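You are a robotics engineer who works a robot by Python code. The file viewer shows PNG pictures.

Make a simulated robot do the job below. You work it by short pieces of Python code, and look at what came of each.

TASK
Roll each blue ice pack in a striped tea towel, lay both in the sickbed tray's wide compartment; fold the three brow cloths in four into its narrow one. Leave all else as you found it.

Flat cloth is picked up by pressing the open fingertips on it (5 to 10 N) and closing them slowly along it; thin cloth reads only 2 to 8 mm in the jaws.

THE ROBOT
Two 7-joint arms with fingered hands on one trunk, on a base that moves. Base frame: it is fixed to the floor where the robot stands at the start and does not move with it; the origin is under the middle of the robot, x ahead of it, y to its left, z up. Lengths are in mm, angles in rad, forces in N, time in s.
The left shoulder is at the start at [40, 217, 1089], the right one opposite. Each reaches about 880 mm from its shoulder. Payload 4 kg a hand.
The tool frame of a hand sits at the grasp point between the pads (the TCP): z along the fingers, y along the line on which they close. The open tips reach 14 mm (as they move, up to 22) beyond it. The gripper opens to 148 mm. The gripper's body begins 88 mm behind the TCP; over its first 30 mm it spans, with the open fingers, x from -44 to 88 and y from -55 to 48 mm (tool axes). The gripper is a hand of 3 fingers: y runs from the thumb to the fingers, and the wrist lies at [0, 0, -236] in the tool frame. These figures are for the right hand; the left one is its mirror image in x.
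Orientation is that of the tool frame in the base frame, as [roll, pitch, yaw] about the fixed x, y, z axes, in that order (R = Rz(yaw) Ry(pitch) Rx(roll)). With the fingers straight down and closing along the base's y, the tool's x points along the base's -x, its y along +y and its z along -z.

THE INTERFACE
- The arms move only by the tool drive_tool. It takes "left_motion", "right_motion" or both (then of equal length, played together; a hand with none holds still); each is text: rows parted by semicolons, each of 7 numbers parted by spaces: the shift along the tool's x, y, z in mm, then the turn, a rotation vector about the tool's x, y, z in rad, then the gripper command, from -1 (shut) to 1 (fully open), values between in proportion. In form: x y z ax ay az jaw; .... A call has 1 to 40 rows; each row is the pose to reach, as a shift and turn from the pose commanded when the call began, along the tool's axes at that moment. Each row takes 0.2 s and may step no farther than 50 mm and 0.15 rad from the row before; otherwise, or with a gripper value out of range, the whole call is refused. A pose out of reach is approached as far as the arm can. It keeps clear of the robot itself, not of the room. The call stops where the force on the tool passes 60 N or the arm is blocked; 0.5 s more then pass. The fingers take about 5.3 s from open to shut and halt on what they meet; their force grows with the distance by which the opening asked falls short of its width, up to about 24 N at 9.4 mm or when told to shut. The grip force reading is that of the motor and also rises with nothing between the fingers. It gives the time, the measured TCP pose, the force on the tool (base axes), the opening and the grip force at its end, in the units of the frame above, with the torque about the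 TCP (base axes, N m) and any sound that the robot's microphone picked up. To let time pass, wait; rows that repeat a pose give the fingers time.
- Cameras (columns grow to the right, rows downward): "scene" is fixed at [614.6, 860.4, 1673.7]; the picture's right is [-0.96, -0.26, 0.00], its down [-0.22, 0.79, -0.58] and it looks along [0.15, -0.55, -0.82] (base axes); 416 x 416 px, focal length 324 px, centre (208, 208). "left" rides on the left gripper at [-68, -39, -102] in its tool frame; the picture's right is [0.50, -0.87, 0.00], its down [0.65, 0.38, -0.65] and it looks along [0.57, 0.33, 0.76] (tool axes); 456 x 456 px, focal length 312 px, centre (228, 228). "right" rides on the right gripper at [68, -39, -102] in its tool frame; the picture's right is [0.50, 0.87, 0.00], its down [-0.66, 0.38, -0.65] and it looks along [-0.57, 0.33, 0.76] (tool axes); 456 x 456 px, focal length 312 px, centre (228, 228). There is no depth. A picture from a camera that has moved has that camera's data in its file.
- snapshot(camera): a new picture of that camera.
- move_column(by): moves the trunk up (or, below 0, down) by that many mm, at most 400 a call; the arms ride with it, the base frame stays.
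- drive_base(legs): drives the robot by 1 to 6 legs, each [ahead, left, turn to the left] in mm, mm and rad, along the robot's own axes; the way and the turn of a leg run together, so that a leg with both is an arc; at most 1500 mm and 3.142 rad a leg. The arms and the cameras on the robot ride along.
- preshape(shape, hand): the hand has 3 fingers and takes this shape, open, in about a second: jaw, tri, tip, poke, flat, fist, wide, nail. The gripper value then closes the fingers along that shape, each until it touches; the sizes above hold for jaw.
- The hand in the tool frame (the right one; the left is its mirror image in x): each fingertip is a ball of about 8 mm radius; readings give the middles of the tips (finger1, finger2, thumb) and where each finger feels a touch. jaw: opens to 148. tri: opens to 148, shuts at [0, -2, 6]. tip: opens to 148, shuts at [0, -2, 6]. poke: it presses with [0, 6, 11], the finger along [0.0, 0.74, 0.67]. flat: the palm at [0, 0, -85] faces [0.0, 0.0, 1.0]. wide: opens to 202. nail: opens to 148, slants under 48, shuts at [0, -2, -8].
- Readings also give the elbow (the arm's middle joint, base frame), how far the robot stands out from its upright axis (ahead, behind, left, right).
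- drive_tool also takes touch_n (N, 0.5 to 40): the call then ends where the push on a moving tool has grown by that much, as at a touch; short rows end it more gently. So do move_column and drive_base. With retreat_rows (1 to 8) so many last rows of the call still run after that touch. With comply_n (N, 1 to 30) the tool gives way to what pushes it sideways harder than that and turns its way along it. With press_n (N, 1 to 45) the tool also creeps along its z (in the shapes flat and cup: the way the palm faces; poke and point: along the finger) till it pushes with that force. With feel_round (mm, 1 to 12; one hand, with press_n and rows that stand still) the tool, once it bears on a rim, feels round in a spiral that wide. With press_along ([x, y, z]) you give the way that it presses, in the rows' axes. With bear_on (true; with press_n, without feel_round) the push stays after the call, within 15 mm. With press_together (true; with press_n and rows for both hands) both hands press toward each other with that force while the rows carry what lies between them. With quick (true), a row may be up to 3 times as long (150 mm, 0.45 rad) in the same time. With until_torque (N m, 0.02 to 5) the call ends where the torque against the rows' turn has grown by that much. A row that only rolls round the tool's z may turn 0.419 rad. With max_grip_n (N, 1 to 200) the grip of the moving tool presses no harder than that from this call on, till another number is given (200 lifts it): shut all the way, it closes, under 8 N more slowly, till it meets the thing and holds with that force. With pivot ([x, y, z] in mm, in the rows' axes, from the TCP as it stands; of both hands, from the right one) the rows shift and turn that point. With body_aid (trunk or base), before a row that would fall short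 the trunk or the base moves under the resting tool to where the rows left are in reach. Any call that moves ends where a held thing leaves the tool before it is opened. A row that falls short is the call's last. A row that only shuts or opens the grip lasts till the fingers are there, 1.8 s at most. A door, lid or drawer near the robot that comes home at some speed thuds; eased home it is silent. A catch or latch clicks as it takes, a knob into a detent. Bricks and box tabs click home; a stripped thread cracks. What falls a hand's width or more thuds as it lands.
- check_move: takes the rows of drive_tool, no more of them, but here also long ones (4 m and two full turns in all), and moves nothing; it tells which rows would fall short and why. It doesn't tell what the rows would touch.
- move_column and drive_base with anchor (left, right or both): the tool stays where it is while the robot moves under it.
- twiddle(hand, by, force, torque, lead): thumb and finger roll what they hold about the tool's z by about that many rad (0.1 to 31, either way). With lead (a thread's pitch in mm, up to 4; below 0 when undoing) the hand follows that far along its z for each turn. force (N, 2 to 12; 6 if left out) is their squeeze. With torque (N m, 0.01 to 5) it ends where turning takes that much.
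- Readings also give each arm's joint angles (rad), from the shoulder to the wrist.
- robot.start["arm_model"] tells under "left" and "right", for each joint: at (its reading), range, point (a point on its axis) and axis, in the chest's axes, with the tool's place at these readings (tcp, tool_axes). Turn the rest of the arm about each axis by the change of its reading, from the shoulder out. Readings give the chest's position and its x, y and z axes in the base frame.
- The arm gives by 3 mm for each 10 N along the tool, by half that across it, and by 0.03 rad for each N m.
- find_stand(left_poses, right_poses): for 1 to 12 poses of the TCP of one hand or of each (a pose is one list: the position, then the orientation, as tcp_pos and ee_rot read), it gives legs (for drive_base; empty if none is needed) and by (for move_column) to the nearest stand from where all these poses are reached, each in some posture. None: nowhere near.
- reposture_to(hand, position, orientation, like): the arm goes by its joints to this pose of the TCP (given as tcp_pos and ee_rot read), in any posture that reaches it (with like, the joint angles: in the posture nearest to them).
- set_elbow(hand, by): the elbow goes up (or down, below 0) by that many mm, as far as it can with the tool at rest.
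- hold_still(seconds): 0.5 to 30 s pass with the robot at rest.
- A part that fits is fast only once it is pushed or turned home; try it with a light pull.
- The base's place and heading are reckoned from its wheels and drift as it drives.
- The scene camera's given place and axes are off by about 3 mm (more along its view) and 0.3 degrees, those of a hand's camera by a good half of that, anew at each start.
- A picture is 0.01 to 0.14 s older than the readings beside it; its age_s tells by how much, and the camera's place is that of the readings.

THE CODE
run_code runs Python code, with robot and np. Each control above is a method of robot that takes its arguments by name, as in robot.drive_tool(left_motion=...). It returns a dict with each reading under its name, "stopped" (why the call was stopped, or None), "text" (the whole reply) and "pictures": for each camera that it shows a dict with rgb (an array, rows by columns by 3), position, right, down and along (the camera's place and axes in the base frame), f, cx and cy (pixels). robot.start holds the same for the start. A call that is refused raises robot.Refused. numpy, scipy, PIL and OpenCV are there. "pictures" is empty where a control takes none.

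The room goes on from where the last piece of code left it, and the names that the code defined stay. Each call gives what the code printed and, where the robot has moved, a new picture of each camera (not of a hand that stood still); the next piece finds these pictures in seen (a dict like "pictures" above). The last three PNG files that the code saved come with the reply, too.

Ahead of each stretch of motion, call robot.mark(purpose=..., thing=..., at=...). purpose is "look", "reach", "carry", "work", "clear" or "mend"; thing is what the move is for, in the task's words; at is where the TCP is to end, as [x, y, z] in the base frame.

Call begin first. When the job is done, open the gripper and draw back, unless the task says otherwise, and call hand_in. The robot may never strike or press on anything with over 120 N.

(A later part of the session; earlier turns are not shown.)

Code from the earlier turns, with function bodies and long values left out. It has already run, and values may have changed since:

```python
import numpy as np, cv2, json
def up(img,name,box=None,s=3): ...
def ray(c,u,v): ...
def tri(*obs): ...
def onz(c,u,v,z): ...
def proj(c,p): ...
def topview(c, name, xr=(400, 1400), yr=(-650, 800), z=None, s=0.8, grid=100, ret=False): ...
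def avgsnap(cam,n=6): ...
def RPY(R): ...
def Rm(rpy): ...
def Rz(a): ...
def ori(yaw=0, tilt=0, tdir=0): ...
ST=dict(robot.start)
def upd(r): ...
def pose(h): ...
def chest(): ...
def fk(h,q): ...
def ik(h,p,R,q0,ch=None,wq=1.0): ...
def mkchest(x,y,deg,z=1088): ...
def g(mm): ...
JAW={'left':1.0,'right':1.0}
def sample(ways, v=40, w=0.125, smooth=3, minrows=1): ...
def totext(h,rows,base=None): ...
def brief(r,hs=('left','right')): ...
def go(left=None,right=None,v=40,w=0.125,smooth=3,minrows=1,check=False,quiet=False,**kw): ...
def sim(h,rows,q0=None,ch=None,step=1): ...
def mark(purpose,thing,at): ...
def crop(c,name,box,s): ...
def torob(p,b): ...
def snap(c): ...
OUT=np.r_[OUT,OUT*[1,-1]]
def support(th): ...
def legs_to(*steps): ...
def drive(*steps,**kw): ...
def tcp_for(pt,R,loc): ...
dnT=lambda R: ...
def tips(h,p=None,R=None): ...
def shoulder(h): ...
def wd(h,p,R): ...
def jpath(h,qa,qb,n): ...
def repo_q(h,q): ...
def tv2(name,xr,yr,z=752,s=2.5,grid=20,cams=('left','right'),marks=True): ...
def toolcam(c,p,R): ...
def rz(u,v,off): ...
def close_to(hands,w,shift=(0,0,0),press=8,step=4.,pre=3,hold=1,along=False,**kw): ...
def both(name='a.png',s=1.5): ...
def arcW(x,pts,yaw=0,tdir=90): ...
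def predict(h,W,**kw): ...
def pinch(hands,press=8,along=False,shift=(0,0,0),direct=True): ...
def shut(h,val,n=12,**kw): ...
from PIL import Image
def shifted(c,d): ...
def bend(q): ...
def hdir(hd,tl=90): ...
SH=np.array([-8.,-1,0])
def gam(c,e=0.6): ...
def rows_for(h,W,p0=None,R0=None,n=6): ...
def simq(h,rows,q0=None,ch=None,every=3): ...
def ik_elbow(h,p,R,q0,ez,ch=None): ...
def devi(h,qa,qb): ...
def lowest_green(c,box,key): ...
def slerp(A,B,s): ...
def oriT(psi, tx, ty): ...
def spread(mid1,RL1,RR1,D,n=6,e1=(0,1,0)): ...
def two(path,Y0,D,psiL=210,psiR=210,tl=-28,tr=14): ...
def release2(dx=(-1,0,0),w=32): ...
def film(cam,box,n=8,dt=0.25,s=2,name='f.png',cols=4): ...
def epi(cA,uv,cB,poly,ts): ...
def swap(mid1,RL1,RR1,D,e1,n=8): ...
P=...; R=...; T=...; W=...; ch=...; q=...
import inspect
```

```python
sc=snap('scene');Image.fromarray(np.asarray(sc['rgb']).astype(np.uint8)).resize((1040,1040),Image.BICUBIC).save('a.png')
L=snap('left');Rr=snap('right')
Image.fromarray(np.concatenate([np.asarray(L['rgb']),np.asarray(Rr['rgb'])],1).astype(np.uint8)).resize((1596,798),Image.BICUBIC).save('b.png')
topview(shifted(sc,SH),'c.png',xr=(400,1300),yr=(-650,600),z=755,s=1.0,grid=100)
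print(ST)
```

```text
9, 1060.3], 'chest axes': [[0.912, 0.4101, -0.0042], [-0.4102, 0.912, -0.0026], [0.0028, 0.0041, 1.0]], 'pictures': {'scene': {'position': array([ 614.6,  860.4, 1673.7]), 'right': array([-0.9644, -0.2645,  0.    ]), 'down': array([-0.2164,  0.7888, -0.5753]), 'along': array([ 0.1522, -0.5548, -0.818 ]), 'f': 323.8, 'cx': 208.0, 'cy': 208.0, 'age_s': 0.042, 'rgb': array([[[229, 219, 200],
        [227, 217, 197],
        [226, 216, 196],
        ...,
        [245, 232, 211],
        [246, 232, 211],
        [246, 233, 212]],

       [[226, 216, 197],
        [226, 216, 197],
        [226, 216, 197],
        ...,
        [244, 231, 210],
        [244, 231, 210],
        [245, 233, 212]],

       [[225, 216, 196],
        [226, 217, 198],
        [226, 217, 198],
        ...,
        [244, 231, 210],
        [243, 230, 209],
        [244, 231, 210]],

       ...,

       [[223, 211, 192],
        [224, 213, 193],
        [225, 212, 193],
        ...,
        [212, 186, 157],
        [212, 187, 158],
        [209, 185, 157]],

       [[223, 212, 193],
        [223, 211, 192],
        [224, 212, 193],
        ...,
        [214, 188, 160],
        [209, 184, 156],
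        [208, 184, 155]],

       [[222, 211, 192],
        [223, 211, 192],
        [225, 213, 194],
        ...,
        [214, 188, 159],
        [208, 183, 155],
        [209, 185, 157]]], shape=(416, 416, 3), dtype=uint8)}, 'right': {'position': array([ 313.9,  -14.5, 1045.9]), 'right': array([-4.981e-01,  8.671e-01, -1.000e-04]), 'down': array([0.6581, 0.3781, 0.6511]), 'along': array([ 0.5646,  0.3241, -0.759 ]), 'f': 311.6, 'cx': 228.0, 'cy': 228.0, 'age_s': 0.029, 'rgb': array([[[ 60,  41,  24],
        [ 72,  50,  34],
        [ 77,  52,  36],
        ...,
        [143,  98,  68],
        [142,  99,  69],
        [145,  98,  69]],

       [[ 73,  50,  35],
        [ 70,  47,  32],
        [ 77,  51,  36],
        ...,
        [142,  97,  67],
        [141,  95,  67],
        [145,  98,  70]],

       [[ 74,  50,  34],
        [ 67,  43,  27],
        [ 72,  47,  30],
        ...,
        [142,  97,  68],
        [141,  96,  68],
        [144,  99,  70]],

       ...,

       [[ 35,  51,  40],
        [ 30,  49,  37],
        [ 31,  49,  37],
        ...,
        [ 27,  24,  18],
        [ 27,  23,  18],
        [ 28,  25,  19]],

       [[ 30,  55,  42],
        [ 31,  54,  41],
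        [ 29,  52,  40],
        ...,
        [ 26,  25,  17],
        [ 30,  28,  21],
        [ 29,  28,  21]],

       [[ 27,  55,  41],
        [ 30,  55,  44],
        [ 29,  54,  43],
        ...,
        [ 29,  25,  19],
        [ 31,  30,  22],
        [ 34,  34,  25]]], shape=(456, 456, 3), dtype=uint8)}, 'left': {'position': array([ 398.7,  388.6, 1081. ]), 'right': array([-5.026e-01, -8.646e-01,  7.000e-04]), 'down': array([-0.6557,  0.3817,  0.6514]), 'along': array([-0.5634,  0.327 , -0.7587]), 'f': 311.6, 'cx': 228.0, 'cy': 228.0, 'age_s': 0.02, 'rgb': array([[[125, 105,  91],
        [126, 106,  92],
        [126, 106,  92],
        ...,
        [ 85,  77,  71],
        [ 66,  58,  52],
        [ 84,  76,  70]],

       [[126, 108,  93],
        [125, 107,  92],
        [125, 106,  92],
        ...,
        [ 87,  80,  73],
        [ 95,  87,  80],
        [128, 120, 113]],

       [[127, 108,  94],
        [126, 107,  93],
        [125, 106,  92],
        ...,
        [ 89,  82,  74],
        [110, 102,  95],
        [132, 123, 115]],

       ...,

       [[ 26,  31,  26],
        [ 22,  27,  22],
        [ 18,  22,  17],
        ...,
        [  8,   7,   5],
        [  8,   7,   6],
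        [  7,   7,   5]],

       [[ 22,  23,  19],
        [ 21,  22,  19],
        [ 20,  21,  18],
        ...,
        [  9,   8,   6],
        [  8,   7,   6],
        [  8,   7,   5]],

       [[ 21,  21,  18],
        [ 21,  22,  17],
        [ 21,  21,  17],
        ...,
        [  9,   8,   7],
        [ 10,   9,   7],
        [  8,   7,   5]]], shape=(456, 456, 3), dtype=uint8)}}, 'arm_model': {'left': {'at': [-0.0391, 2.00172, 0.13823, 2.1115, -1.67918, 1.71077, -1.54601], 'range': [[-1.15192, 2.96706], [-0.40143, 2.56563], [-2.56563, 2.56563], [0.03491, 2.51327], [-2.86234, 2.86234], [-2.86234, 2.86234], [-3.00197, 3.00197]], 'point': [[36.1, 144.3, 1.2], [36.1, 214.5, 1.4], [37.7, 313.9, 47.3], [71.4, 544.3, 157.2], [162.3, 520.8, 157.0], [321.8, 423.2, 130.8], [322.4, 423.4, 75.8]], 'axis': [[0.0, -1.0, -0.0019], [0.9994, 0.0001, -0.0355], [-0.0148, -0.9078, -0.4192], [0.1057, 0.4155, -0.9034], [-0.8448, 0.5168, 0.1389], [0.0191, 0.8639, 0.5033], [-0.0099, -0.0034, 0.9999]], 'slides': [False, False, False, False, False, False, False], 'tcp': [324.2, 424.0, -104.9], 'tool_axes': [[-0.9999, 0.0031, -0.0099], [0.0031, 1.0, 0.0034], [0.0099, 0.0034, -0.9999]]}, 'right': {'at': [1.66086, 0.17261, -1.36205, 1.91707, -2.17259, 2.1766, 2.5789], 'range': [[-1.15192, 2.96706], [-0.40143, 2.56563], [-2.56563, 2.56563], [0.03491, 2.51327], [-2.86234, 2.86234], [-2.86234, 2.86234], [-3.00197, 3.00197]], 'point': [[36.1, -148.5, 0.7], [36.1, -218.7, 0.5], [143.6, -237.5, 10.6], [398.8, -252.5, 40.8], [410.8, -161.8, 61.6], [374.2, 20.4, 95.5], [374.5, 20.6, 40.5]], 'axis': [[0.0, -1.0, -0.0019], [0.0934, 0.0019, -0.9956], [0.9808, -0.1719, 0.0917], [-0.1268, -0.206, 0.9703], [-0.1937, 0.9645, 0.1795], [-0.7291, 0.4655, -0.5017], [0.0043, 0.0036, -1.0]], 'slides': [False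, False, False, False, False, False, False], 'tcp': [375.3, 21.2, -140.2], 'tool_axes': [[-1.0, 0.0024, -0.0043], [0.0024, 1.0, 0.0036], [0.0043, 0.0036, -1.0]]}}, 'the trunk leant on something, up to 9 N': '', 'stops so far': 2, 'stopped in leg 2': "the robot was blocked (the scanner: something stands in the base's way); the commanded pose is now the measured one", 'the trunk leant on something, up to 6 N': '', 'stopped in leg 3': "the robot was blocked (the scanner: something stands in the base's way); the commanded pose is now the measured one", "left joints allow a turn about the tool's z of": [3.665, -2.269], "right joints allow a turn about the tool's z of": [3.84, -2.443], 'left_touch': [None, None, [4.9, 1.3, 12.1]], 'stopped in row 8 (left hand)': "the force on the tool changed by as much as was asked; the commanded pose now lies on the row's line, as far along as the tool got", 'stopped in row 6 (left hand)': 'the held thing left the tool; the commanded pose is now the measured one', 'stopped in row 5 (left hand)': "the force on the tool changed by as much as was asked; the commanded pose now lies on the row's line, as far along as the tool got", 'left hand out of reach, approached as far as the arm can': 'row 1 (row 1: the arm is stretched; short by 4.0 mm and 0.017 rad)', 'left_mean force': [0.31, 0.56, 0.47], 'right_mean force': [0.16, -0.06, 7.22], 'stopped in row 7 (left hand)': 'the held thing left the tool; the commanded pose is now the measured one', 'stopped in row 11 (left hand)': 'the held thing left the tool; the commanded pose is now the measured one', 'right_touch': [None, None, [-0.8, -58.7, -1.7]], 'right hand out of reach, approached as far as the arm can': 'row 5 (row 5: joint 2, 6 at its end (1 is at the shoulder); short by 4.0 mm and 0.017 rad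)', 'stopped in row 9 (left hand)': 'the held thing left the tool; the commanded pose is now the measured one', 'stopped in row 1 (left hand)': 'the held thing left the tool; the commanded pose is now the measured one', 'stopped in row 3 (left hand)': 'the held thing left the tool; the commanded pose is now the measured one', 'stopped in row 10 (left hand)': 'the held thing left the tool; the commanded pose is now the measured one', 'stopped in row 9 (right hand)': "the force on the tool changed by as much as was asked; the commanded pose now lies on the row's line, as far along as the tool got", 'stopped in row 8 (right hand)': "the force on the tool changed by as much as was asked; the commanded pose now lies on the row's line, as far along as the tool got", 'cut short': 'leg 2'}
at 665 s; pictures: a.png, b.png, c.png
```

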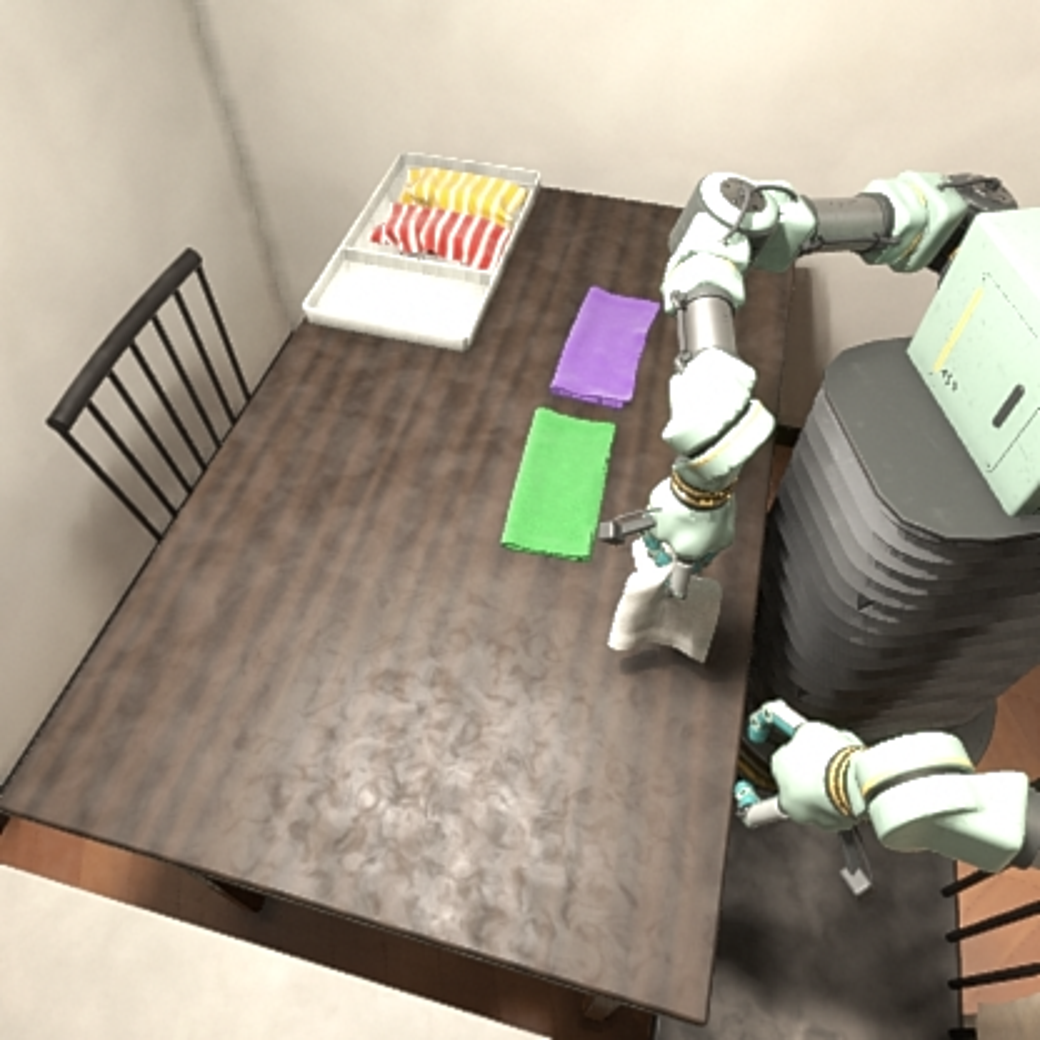

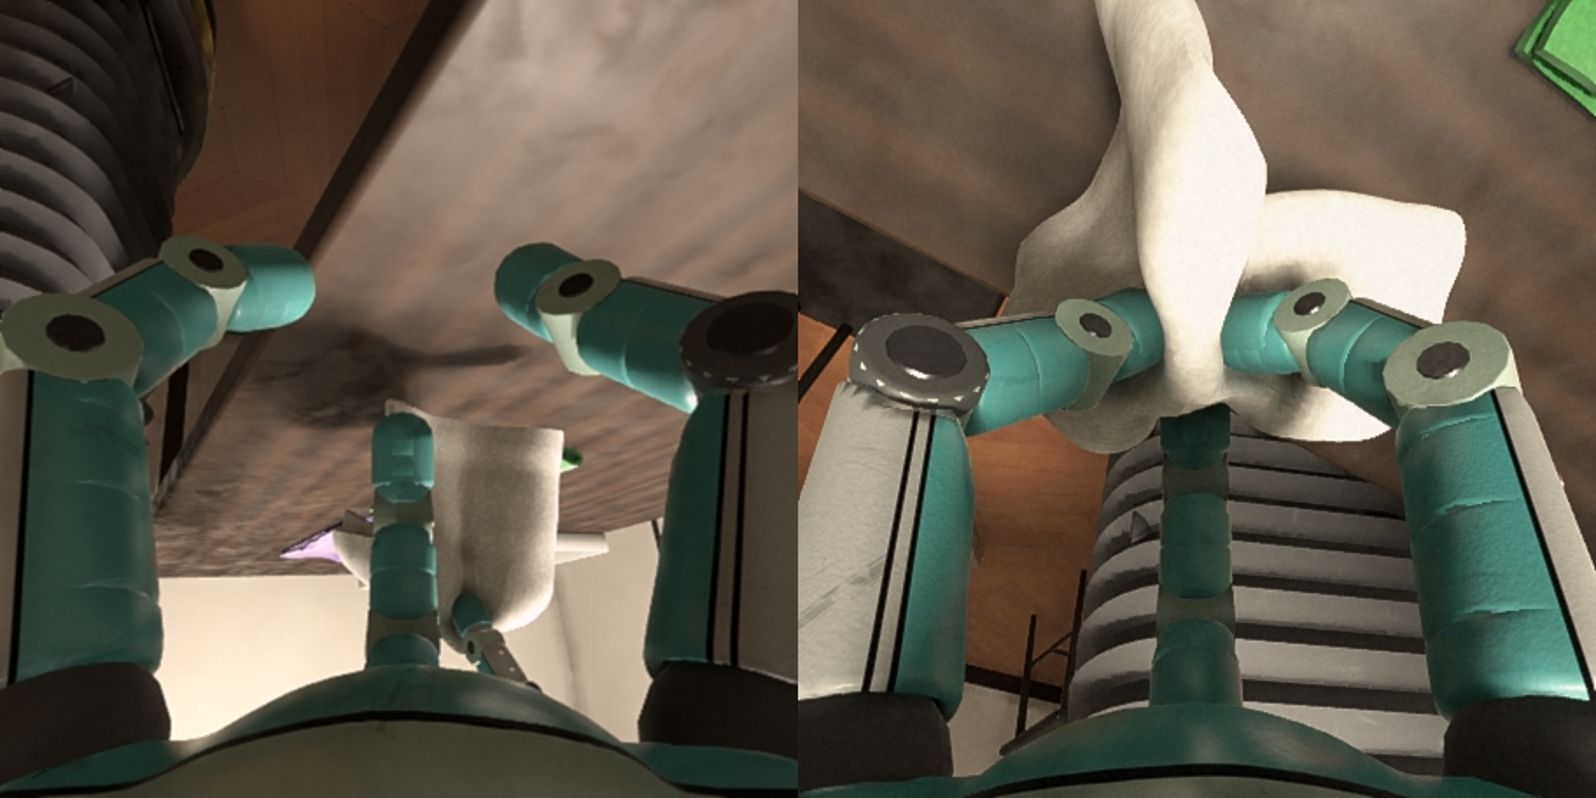

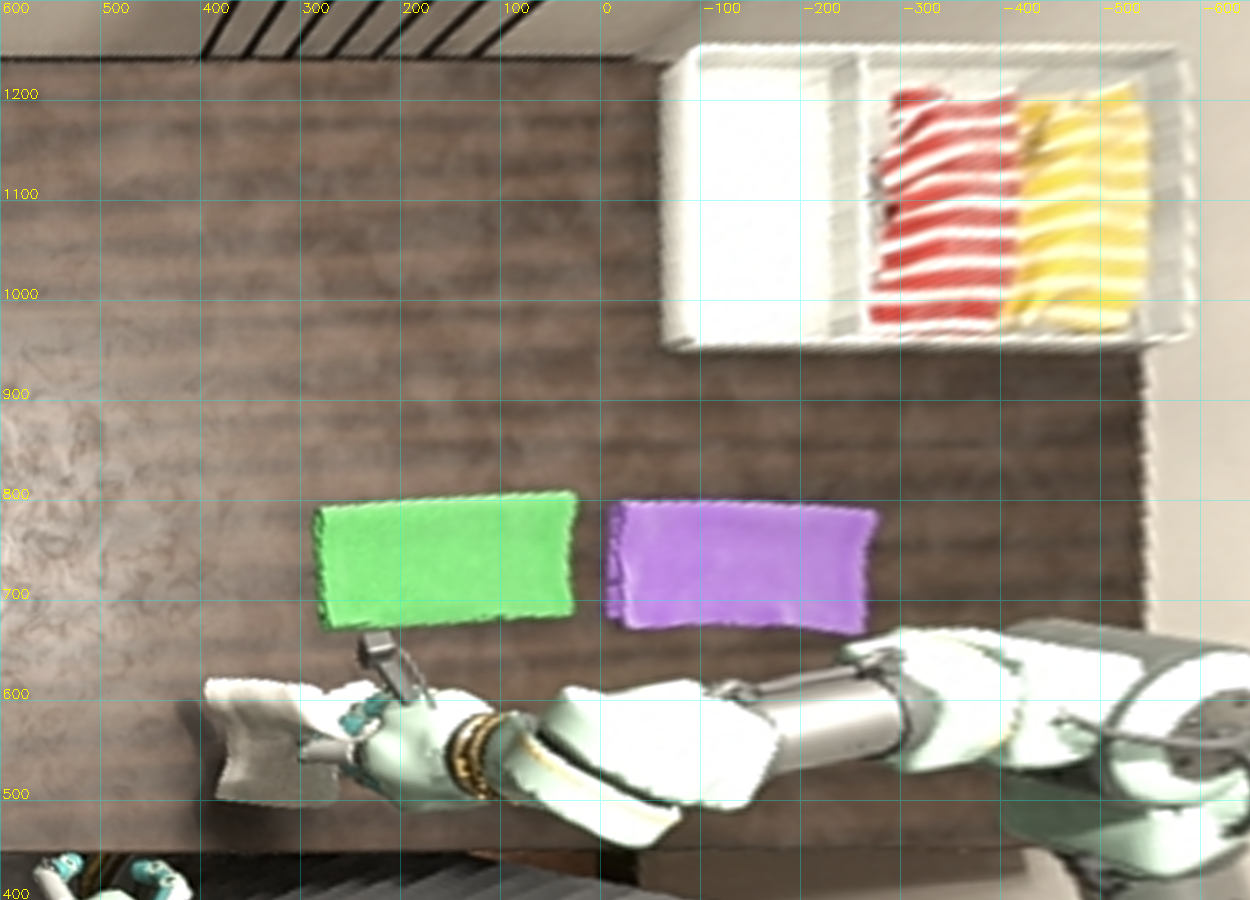

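```python
W=[((640,250,925),ori(200,5,20),-1),((850,-20,925),ori(250,18,10),-1)]
E=predict('right',W)
go(right=W,check=True)
print(ST['robot x, y, heading'], ST.get('stands out'), [k for k in ST if 'stand' in k])
print(legs_to((186,-180),(np.radians(60),)))
```

```text
right elbow end [ 633. -271. 1168.] min z [ 598.   67. 1147.] min y [ 633. -271. 1168.] max y 67.0 err 0.0 q [2.03, 0.84, -2.01, 1.63, -1.99, 1.54, -2.07]
14 rows: every row is in reach
right fingertips at the last pose, as now bent (base frame): [[860.0, -12.0, 927.0], [853.0, -33.0, 924.0], [838.0, -15.0, 919.0]]
[179.3, 43.6, 0.425] [580.0, 280.0, 640.0, 280.0] ['stands out']
  at 186 -180 0.425 clear of table 34
  at 186 -180 1.047 clear of table 59
[[np.float64(-86.1), np.float64(-206.5), 0], [0, 0, np.float64(0.6222)]]
at 665 s; pictures: scene
```

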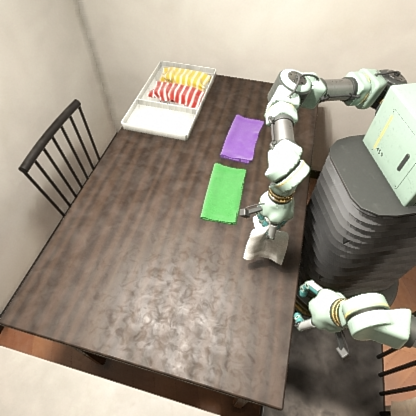

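```python
for uv in [(380,360),(380,378),(384,397),(415,345),(415,365),(415,385),(385,400),(415,400)]:
    print(uv,[np.round(onz(sc,*uv,z)).tolist() for z in (450,700,900)]) if 'u' in inspect.signature(onz).parameters else print(uv,[np.round(onz(sc,uv,z)).tolist() for z in (450,700,900)])
x,y,th=ST['robot x, y, heading']
for nm,P in (('tcp',pose('left')[0]),('elbow',np.array(ST['left_elbow']))):
    loc=Rz(-th)@(P-np.array([x,y,0]))
    print(nm,[np.round(np.array([186,-180,0])+Rz(t)@loc).tolist() for t in (th,0.7,1.047)])
```

```text
(380, 360) [[95.0, 495.0, 450.0], [201.0, 570.0, 700.0], [286.0, 629.0, 900.0]]
(380, 378) [[97.0, 553.0, 450.0], [203.0, 616.0, 700.0], [287.0, 666.0, 900.0]]
(384, 397) [[86.0, 608.0, 450.0], [194.0, 659.0, 700.0], [280.0, 701.0, 900.0]]
(415, 345) [[-26.0, 411.0, 450.0], [105.0, 502.0, 700.0], [209.0, 576.0, 900.0]]
(415, 365) [[-20.0, 480.0, 450.0], [109.0, 557.0, 700.0], [213.0, 620.0, 900.0]]
(415, 385) [[-15.0, 544.0, 450.0], [114.0, 609.0, 700.0], [217.0, 660.0, 900.0]]
(385, 400) [[83.0, 616.0, 450.0], [192.0, 666.0, 700.0], [279.0, 706.0, 900.0]]
(415, 400) [[-11.0, 590.0, 450.0], [117.0, 645.0, 700.0], [219.0, 689.0, 900.0]]
tcp [[443.0, 306.0, 852.0], [301.0, 358.0, 852.0], [111.0, 365.0, 852.0]]
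elbow [[97.0, 393.0, 1104.0], [-55.0, 347.0, 1104.0], [-220.0, 233.0, 1104.0]]
at 665 s; pictures: none, as the robot has not moved
```

```python
s2=avgsnap('scene') if 'n' not in inspect.signature(avgsnap).parameters else avgsnap('scene',n=6)
crop(gam(s2,0.6),'a.png',(240,250,416,416),5.5)
topview(gam(s2,0.6),'b.png',xr=(-200,700),yr=(100,900),z=450,s=1.0,grid=100)
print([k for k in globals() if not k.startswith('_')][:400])
```

```text
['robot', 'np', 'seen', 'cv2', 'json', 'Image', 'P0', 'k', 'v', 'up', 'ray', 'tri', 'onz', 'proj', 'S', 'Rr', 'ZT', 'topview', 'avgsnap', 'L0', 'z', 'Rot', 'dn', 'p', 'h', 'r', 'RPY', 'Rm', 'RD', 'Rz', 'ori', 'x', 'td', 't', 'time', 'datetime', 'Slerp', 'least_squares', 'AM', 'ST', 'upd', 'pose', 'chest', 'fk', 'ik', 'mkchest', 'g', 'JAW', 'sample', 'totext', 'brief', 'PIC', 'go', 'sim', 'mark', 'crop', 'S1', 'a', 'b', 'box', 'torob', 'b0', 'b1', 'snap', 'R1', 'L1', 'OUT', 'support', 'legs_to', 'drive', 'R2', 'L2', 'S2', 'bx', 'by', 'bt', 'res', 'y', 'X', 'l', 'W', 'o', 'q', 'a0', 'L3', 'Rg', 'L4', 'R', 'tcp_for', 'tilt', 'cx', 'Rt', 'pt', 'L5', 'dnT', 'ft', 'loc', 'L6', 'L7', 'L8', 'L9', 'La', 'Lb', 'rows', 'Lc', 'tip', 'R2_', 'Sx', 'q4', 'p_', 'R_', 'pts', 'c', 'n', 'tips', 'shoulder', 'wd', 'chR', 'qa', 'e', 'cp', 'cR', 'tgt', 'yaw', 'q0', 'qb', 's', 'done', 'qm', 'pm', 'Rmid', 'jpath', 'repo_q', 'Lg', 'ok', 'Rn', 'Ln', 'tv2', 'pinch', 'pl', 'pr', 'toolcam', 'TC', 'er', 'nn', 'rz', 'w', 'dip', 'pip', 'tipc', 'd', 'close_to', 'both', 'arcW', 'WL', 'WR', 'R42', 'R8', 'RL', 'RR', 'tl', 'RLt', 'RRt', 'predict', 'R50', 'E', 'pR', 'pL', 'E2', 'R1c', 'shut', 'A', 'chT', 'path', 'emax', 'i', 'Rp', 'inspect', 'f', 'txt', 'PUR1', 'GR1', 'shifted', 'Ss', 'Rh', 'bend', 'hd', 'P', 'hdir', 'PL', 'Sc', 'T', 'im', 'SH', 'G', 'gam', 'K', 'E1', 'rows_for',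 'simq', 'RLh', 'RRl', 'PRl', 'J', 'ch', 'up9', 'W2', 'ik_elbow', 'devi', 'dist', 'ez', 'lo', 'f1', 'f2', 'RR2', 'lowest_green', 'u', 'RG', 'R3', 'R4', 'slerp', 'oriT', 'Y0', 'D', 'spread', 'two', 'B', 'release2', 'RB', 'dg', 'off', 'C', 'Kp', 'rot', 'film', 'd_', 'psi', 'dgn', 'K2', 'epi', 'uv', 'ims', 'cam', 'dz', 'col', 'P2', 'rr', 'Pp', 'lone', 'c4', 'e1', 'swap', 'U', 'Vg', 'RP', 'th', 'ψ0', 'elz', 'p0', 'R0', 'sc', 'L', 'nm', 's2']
at 665 s; pictures: a.png, b.png
```

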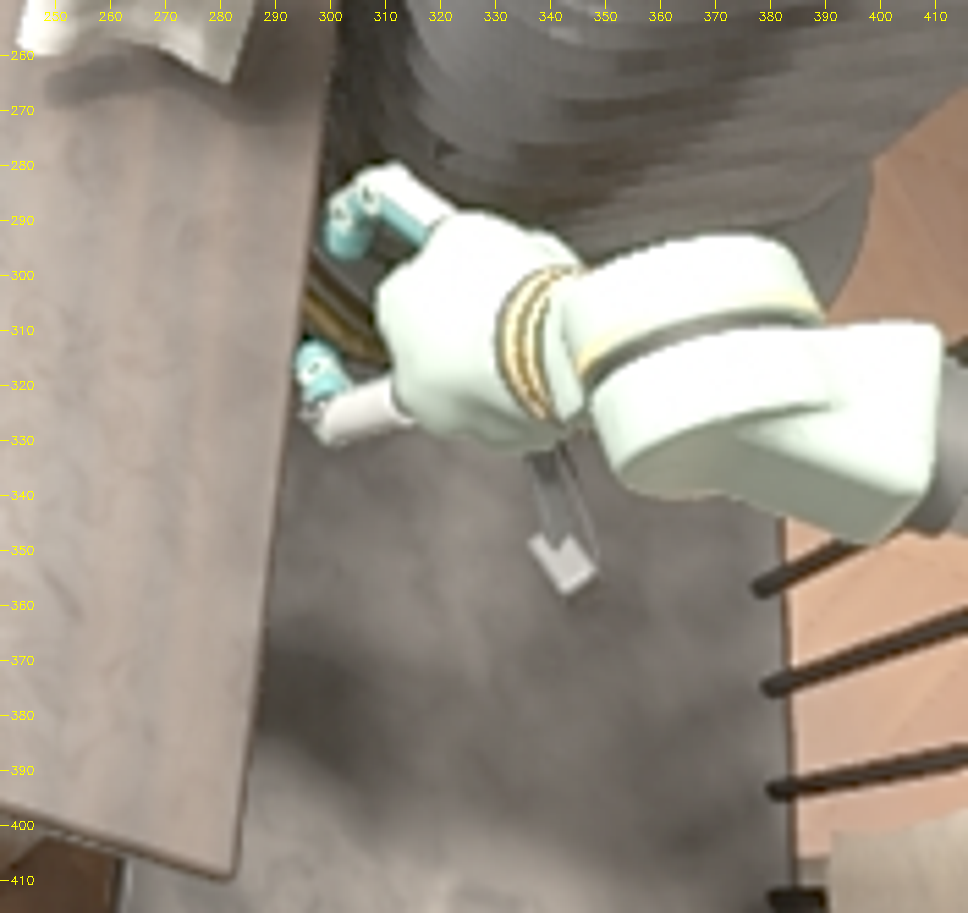

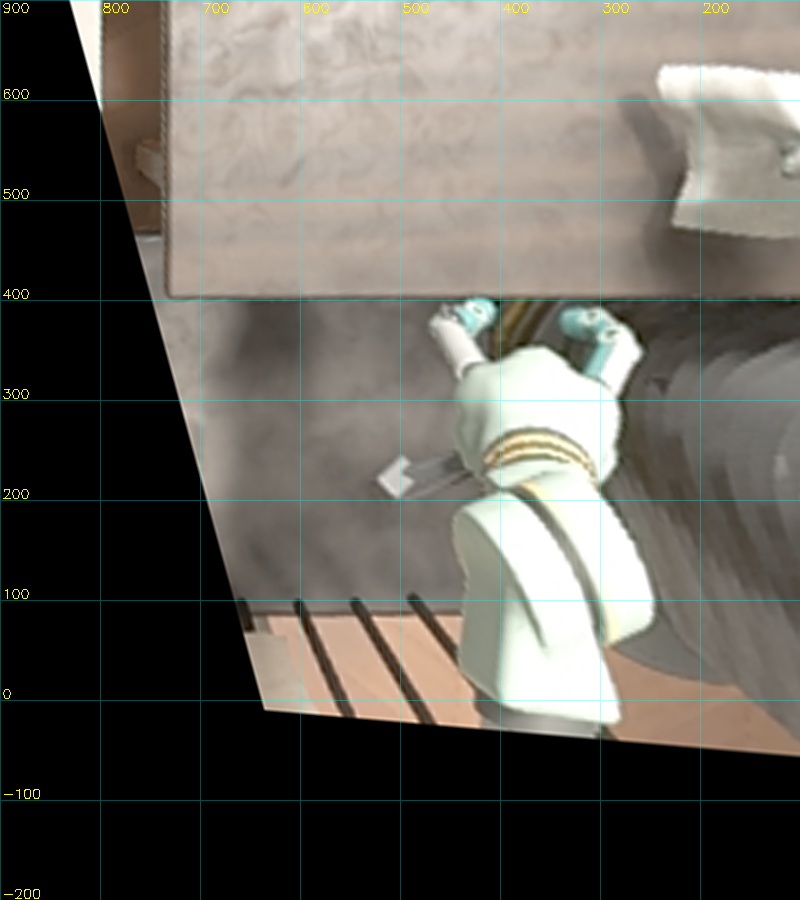

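```python
pL,RL=pose('left')
WL=[((436,500,930),RL,JAW['left']),((436,440,1000),RL,JAW['left'])]
predict('left',WL)
go(left=WL,right=W,check=True)
```

```text
left elbow end [ 109.  605. 1167.] min z [  92.  617. 1106.] min y [ 109.  605. 1167.] max y 617.0 err 0.0 q [2.36, 1.18, -2.01, 2.08, -1.46, 1.54, 1.0]
14 rows: every row is in reach
left fingertips at the last pose, as now bent (base frame): [[406.0, 436.0, 986.0], [451.0, 411.0, 1008.0], [455.0, 466.0, 991.0]]
right fingertips at the last pose, as now bent (base frame): [[860.0, -12.0, 927.0], [853.0, -33.0, 924.0], [838.0, -15.0, 919.0]]
at 665 s; pictures: scene
```

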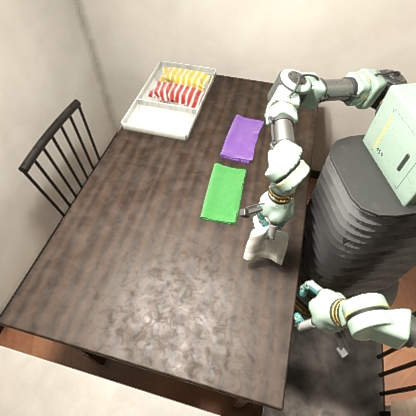

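```python
mark('carry','white brow cloth',(850,-20,925))
r=go(left=WL,right=W)
print(ST['right_joint angles'])
```

```text
t 669.1 stopped: None
  left [436.2, 439.7, 1000.9] [3.007, -0.417, -0.517] F [0.6, 1.1, -0.1] w 50.8 gf 0.0 elb [108.0, 606.0, 1163.0]
  right [850.8, -20.0, 926.1] [2.862, -0.154, 1.244] F [-1.0, -0.6, -1.0] w 17.8 gf 15.7 elb [632.0, -274.0, 1170.0]
   > left joints allow a turn about the tool's z of: [4.014, -1.92]
   > right joints allow a turn about the tool's z of: [5.585, -0.873]
   > stops so far: 2
[2.04, 0.843, -2.011, 1.642, -1.998, 1.546, -2.058]
at 669 s; pictures: scene, right, left
```

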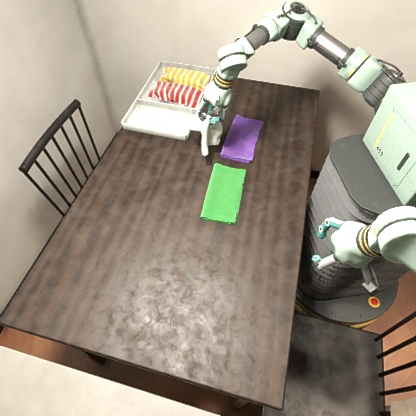

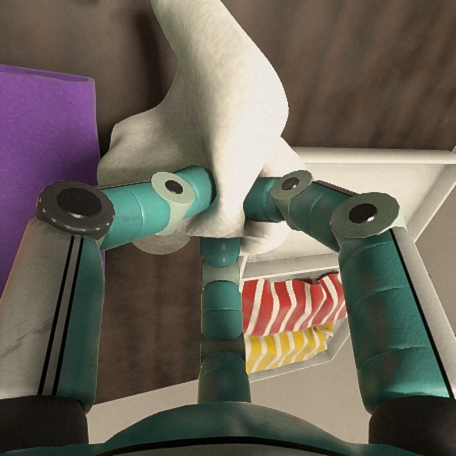

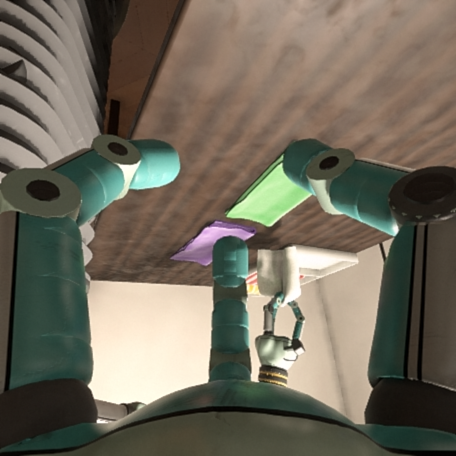

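```python
for d in range(0,91,5): print(d,round(support(np.radians(d))),end='; ')
print(OUT)
s3=avgsnap('scene',n=4)
topview(gam(shifted(s3,SH),0.7),'b.png',xr=(-100,600),yr=(-400,500),z=750,s=1.2,grid=50)
```

```text
0 221; 5 226; 10 229; 15 231; 20 233; 25 235; 30 235; 35 234; 40 231; 45 226; 50 222; 55 217; 60 210; 65 202; 70 192; 75 182; 80 176; 85 167; 90 158; [[ 221.   68.]
 [ 207.  112.]
 [ 178.  140.]
 [ 115.  158.]
 [-115.  158.]
 [-190.  135.]
 [-225.   75.]
 [ 221.  -68.]
 [ 207. -112.]
 [ 178. -140.]
 [ 115. -158.]
 [-115. -158.]
 [-190. -135.]
 [-225.  -75.]]
at 669 s; pictures: b.png
```

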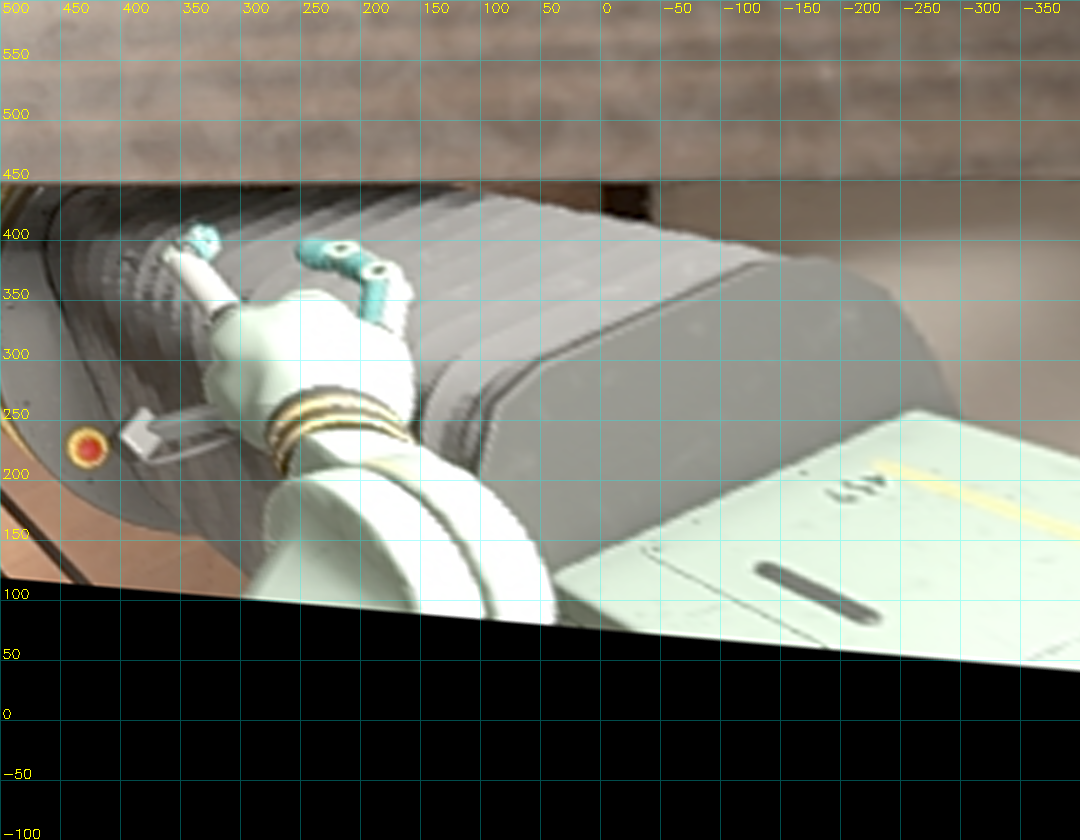

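```python
def arc_leg(xe,ye,the):
    x,y,th=ST['robot x, y, heading'];d=np.array([xe-x,ye-y,0.]);dt=the-th
    k=(dt/2)/np.sin(dt/2) if abs(dt)>1e-3 else 1
    v=Rz(-th-dt/2)@d*k
    path=[]
    for f in np.linspace(0,1,11):
        a=dt*f;kk=np.sin(a/2)/(a/2) if abs(a)>1e-6 else 1
        P=np.array([x,y,0])+Rz(th+a/2)@v*f*kk;path.append((P[0],P[1],th+a))
    return [round(float(v[0]),1),round(float(v[1]),1),round(float(dt),4)],path
for tgt in [(200,-185,64),(206,-190,70)]:
    leg,path=arc_leg(tgt[0],tgt[1],np.radians(tgt[2]));print(tgt,leg,[round(447-x-support(t)-20) for x,y,t in path])
    q=np.array(ST['right_joint angles']);p,R=pose('right')
    for x,y,t in path:
        ch=mkchest(x,y,np.degrees(t),1061);q,e,pts=ik('right',p,R,q,ch)
    print('after drive',q.round(2).tolist(),pts[3].round(),e)
    W1=[((1050,-120,915),ori(268,30,0)),((1185,-152,885),ori(270,42,0)),((1120,-152,785),ori(270,35,0)),((1050,-140,860),ori(265,20,0)),((760,120,860),ori(190,0,0)),((742,142,760),ori(183,0,0)),((742,142,905),ori(183,0,0)),((1070,-152,880),ori(270,22,0)),((985,-152,790),ori(270,12,0)),((930,-152,860),ori(250,10,0)),((735,-153,800),ori(178,0,0)),((735,-153,760),ori(178,0,0)),((735,-153,905),ori(178,0,0)),((1130,-152,900),ori(270,30,0))]
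    p0,R0=p,R
    for w_ in W1:
        rows=rows_for('right',[w_],p0,R0);q=simq('right',rows,q,ch,every=0);q,e,pts=ik('right',rows[-1][0],rows[-1][1],q,ch)
        print(w_[0],'err %.1f'%e,q.round(2).tolist(),pts[3].round().tolist());p0,R0=rows[-1]
```

```text
(200, -185, 64) [-147.4, -182.0, 0.692] [13, 17, 22, 25, 28, 31, 31, 30, 28, 26, 23]
after drive [2.34, 1.32, -2.21, 1.89, -2.32, 1.94, -1.8] [ 767. -310. 1128.] 0.0007958648059240565
(1050, -120, 915) err 0.0 [2.36, 1.43, -2.31, 1.38, -2.43, 1.64, -2.54] [764.0, -342.0, 1098.0]
(1185, -152, 885) err 0.0 [1.91, 1.26, -2.21, 0.75, -2.02, 0.98, -2.63] [777.0, -273.0, 1089.0]
(1120, -152, 785) err 0.0 [1.83, 1.37, -2.27, 1.07, -2.12, 0.97, -2.34] [773.0, -311.0, 1067.0]
(1050, -140, 860) err 0.0 [2.16, 1.42, -2.23, 1.2, -2.2, 1.56, -2.61] [767.0, -333.0, 1089.0]
(760, 120, 860) err 0.0 [1.84, 0.95, -1.88, 1.56, -1.97, 1.79, -0.61] [765.0, -159.0, 1115.0]
(742, 142, 760) err 0.0 [1.6, 0.88, -1.84, 1.52, -2.01, 1.58, -0.34] [761.0, -129.0, 1062.0]
(742, 142, 905) err 0.0 [1.91, 0.87, -1.87, 1.51, -1.96, 1.89, -0.5] [755.0, -137.0, 1139.0]
(1070, -152, 880) err 0.0 [2.24, 1.41, -2.29, 1.13, -2.2, 1.55, -2.76] [767.0, -331.0, 1097.0]
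(985, -152, 790) err 0.0 [2.17, 1.52, -2.34, 1.4, -2.15, 1.54, -2.57] [759.0, -363.0, 1065.0]
(930, -152, 860) err 0.0 [2.3, 1.62, -2.15, 1.64, -2.43, 2.02, -2.34] [748.0, -390.0, 1052.0]
(735, -153, 800) err 0.0 [2.49, 1.85, -2.4, 2.27, -2.48, 2.22, -0.7] [720.0, -427.0, 983.0]
(735, -153, 760) err 0.0 [2.51, 1.88, -2.54, 2.25, -2.51, 2.09, -0.64] [714.0, -430.0, 969.0]
(735, -153, 905) err 0.0 [2.48, 1.72, -2.06, 2.24, -2.46, 2.58, -0.89] [738.0, -409.0, 1029.0]
(1130, -152, 900) err 0.0 [2.01, 1.33, -2.06, 0.89, -2.18, 1.39, -2.82] [774.0, -297.0, 1097.0]
(206, -190, 70) [-157.3, -183.2, 0.7967] [13, 18, 23, 28, 32, 34, 34, 33, 32, 31, 29]
after drive [2.46, 1.49, -2.22, 1.97, -2.5, 2.17, -1.93] [ 780. -305. 1090.] 0.0017966561990574064
(1050, -120, 915) err 0.0 [2.48, 1.64, -2.2, 1.46, -2.71, 1.89, -2.72] [772.0, -338.0, 1049.0]
(1185, -152, 885) err 0.0 [2.18, 1.45, -2.35, 0.88, -2.21, 1.07, -2.61] [784.0, -288.0, 1080.0]
(1120, -152, 785) err 0.0 [2.11, 1.57, -2.42, 1.17, -2.28, 1.07, -2.37] [777.0, -323.0, 1052.0]
(1050, -140, 860) err 0.0 [2.26, 1.62, -2.13, 1.29, -2.46, 1.76, -2.71] [773.0, -336.0, 1053.0]
(760, 120, 860) err 0.0 [1.87, 1.1, -1.89, 1.66, -2.02, 1.83, -0.57] [781.0, -158.0, 1108.0]
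(742, 142, 760) err 0.0 [1.61, 1.03, -1.85, 1.62, -2.03, 1.58, -0.28] [777.0, -127.0, 1062.0]
(742, 142, 905) err 0.0 [1.94, 1.02, -1.87, 1.61, -2.01, 1.93, -0.46] [772.0, -136.0, 1131.0]
(1070, -152, 880) err 0.0 [2.39, 1.62, -2.2, 1.22, -2.51, 1.78, -2.88] [774.0, -333.0, 1055.0]
(985, -152, 790) err 0.0 [2.36, 1.76, -2.3, 1.48, -2.46, 1.81, -2.72] [758.0, -367.0, 1013.0]
(930, -152, 860) err 0.0 [2.3, 1.8, -2.0, 1.71, -2.67, 2.26, -2.5] [752.0, -382.0, 1013.0]
(735, -153, 800) err 0.0 [2.51, 2.07, -2.24, 2.33, -2.83, 2.64, -1.05] [711.0, -409.0, 927.0]
(735, -153, 760) err 0.0 [2.51, 2.13, -2.35, 2.3, -2.83, 2.49, -0.98] [697.0, -415.0, 908.0]
(735, -153, 905) err 0.0 [2.28, 1.86, -1.78, 2.29, -2.66, 2.83, -1.08] [742.0, -398.0, 1007.0]
(1130, -152, 900) err 0.0 [1.89, 1.52, -1.75, 1.0, -2.43, 1.54, -2.87] [781.0, -306.0, 1071.0]
at 669 s; pictures: none, as the robot has not moved
```

```python
leg,path=arc_leg(199,-182,np.radians(62));print(leg)
mark('carry','white brow cloth',(850,-20,925))
r=upd(robot.drive_base(legs=[leg],anchor='right'));brief(r);print(ST['robot x, y, heading'],ST['chest position'],ST['right_joint angles'])
```

```text
[-142.5, -181.2, 0.6571]
t 675.2 stopped: None
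  left [156.9, 285.1, 1000.8] [3.007, -0.417, 0.148] F [-0.5, 0.7, 0.5] w 50.8 gf 0.1 elb [-204.0, 215.0, 1163.0]
  right [849.8, -14.5, 926.1] [2.864, -0.155, 1.258] F [-0.1, -0.5, -1.1] w 17.8 gf 15.8 elb [767.0, -310.0, 1138.0]
   > stops so far: 2
[207.7, -185.0, 1.09] [204.8, -182.0, 1061.7] [2.293, 1.265, -2.173, 1.883, -2.278, 1.899, -1.773]
at 675 s; pictures: scene, right, left
```

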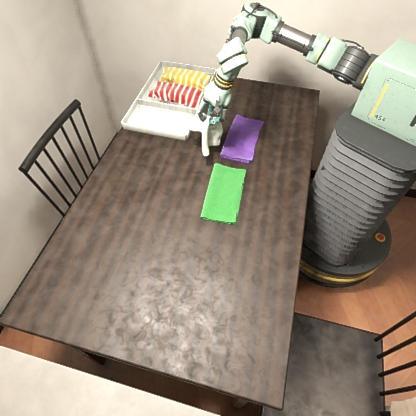

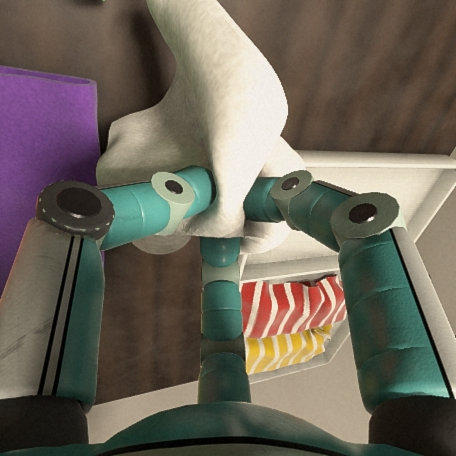

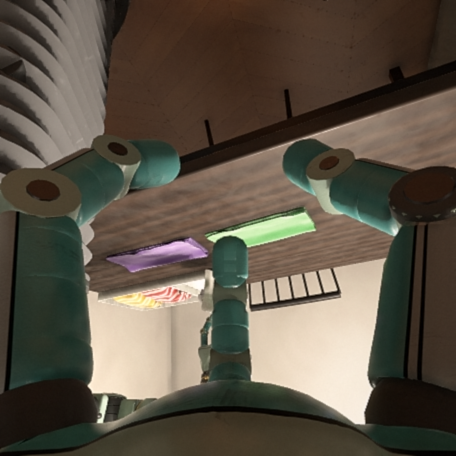

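```python
Rr=snap('right');s3=avgsnap('scene',n=4);L=snap('left')
a=topview(Rr,None,xr=(880,1280),yr=(-330,20),z=781,s=2.0,grid=20,ret=True)
b=topview(gam(shifted(s3,SH),2.0),None,xr=(880,1280),yr=(-330,20),z=781,s=2.0,grid=20,ret=True)
Image.fromarray(np.concatenate([a,b],1)).save('a.png')
a=topview(Rr,None,xr=(620,860),yr=(-300,100),z=754,s=2.0,grid=20,ret=True)
b=topview(shifted(s3,SH),None,xr=(620,860),yr=(-300,100),z=754,s=2.0,grid=20,ret=True)
Image.fromarray(np.concatenate([a,b],1)).save('b.png')
crop(s3,'c.png',(170,80,250,170),10)
```

```text
at 676 s; pictures: a.png, b.png, c.png
```

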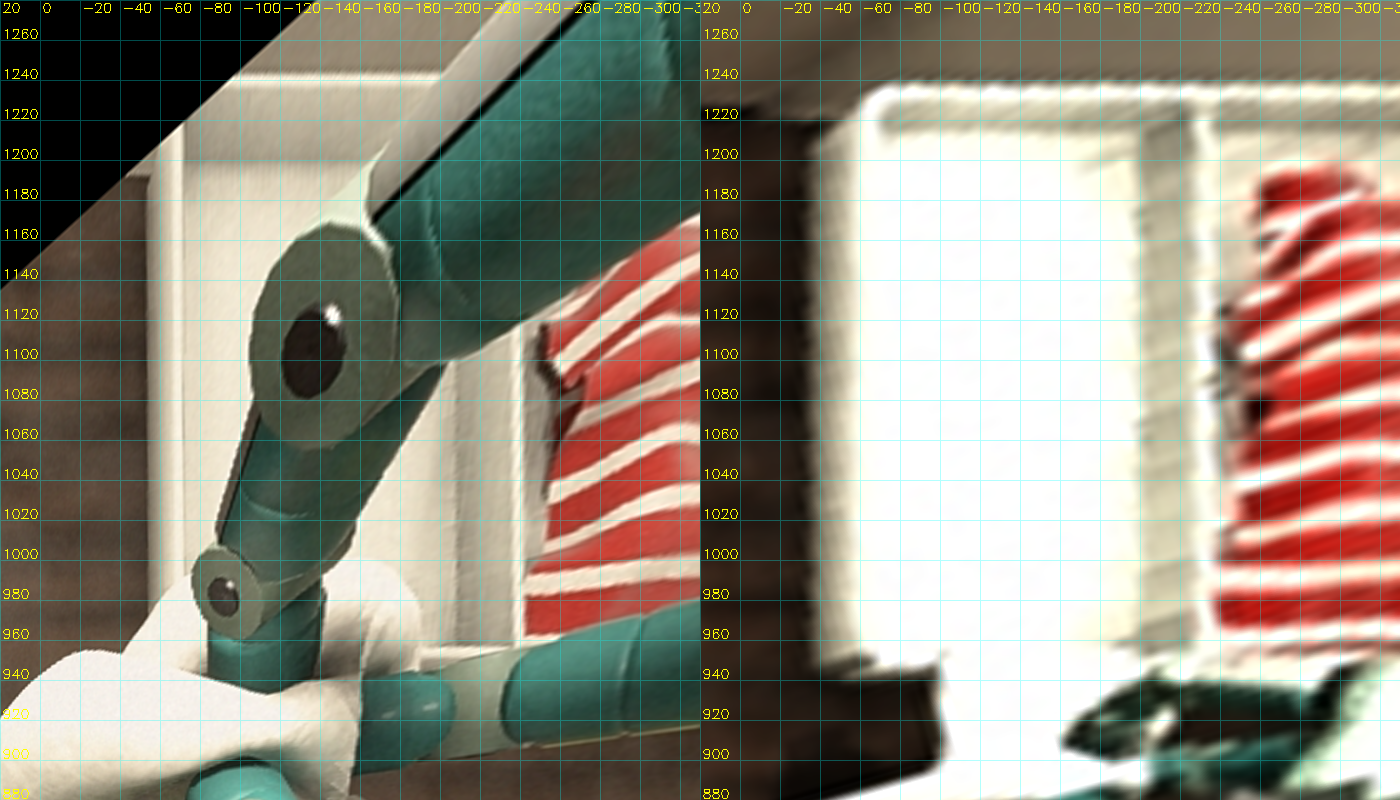

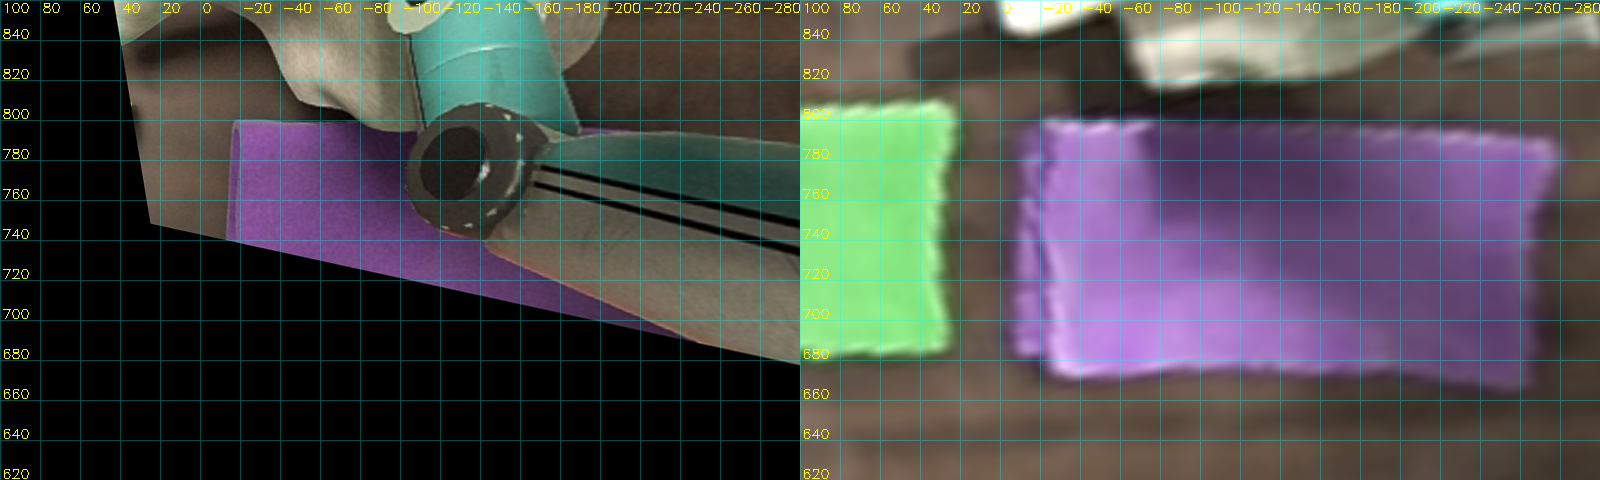

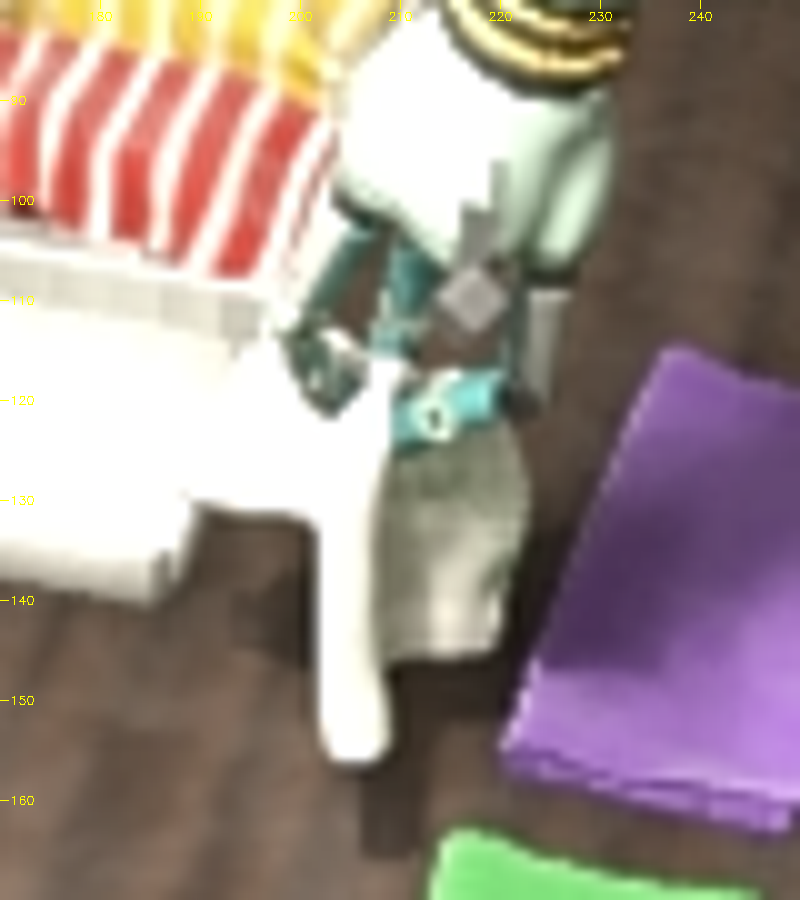

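```python
W=[((1040,-125,930),ori(266,28,2),-1),((1195,-153,900),ori(270,39,0),-1)]
predict('right',W)
r=go(right=W,check=True)
```

```text
right elbow end [ 781. -238. 1088.] min z [ 781. -238. 1088.] min y [ 765. -352. 1110.] max y -238.0 err 0.0 q [1.8, 1.12, -2.08, 0.48, -1.86, 1.06, -2.89]
12 rows: every row is in reach
right fingertips at the last pose, as now bent (base frame): [[1204.0, -146.0, 904.0], [1200.0, -165.0, 899.0], [1187.0, -153.0, 889.0]]
at 676 s; pictures: scene
```

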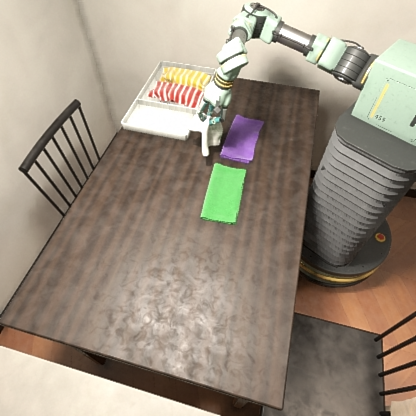

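```python
W=[((1040,-125,930),ori(266,28,2),-1),((1190,-153,897),ori(270,41,0),-1)]
mark('carry','white brow cloth',W[-1][0])
r=go(right=W);print(ST['right_joint angles'])
s3=avgsnap('scene',n=4);crop(gam(s3,1.8),'a.png',(105,60,195,150),10)
Rr=snap('right');crop(Rr,'b.png',(0,0,456,456),2)
L=snap('left');print(proj(L,pose('right')[0]))
```

```text
t 678.9 stopped: None
  right [1190.5, -153.8, 896.5] [2.428, -0.002, 1.567] F [-0.2, -1.2, -1.4] w 17.6 gf 15.7 elb [778.0, -268.0, 1092.0]
   > right joints allow a turn about the tool's z of: [5.76, -0.175]
   > stops so far: 2
[1.857, 1.203, -2.101, 0.67, -2.009, 1.038, -2.731]
(np.float64(219.71422967594518), np.float64(324.7851735457375))
at 679 s; pictures: scene, right, a.png, b.png
```

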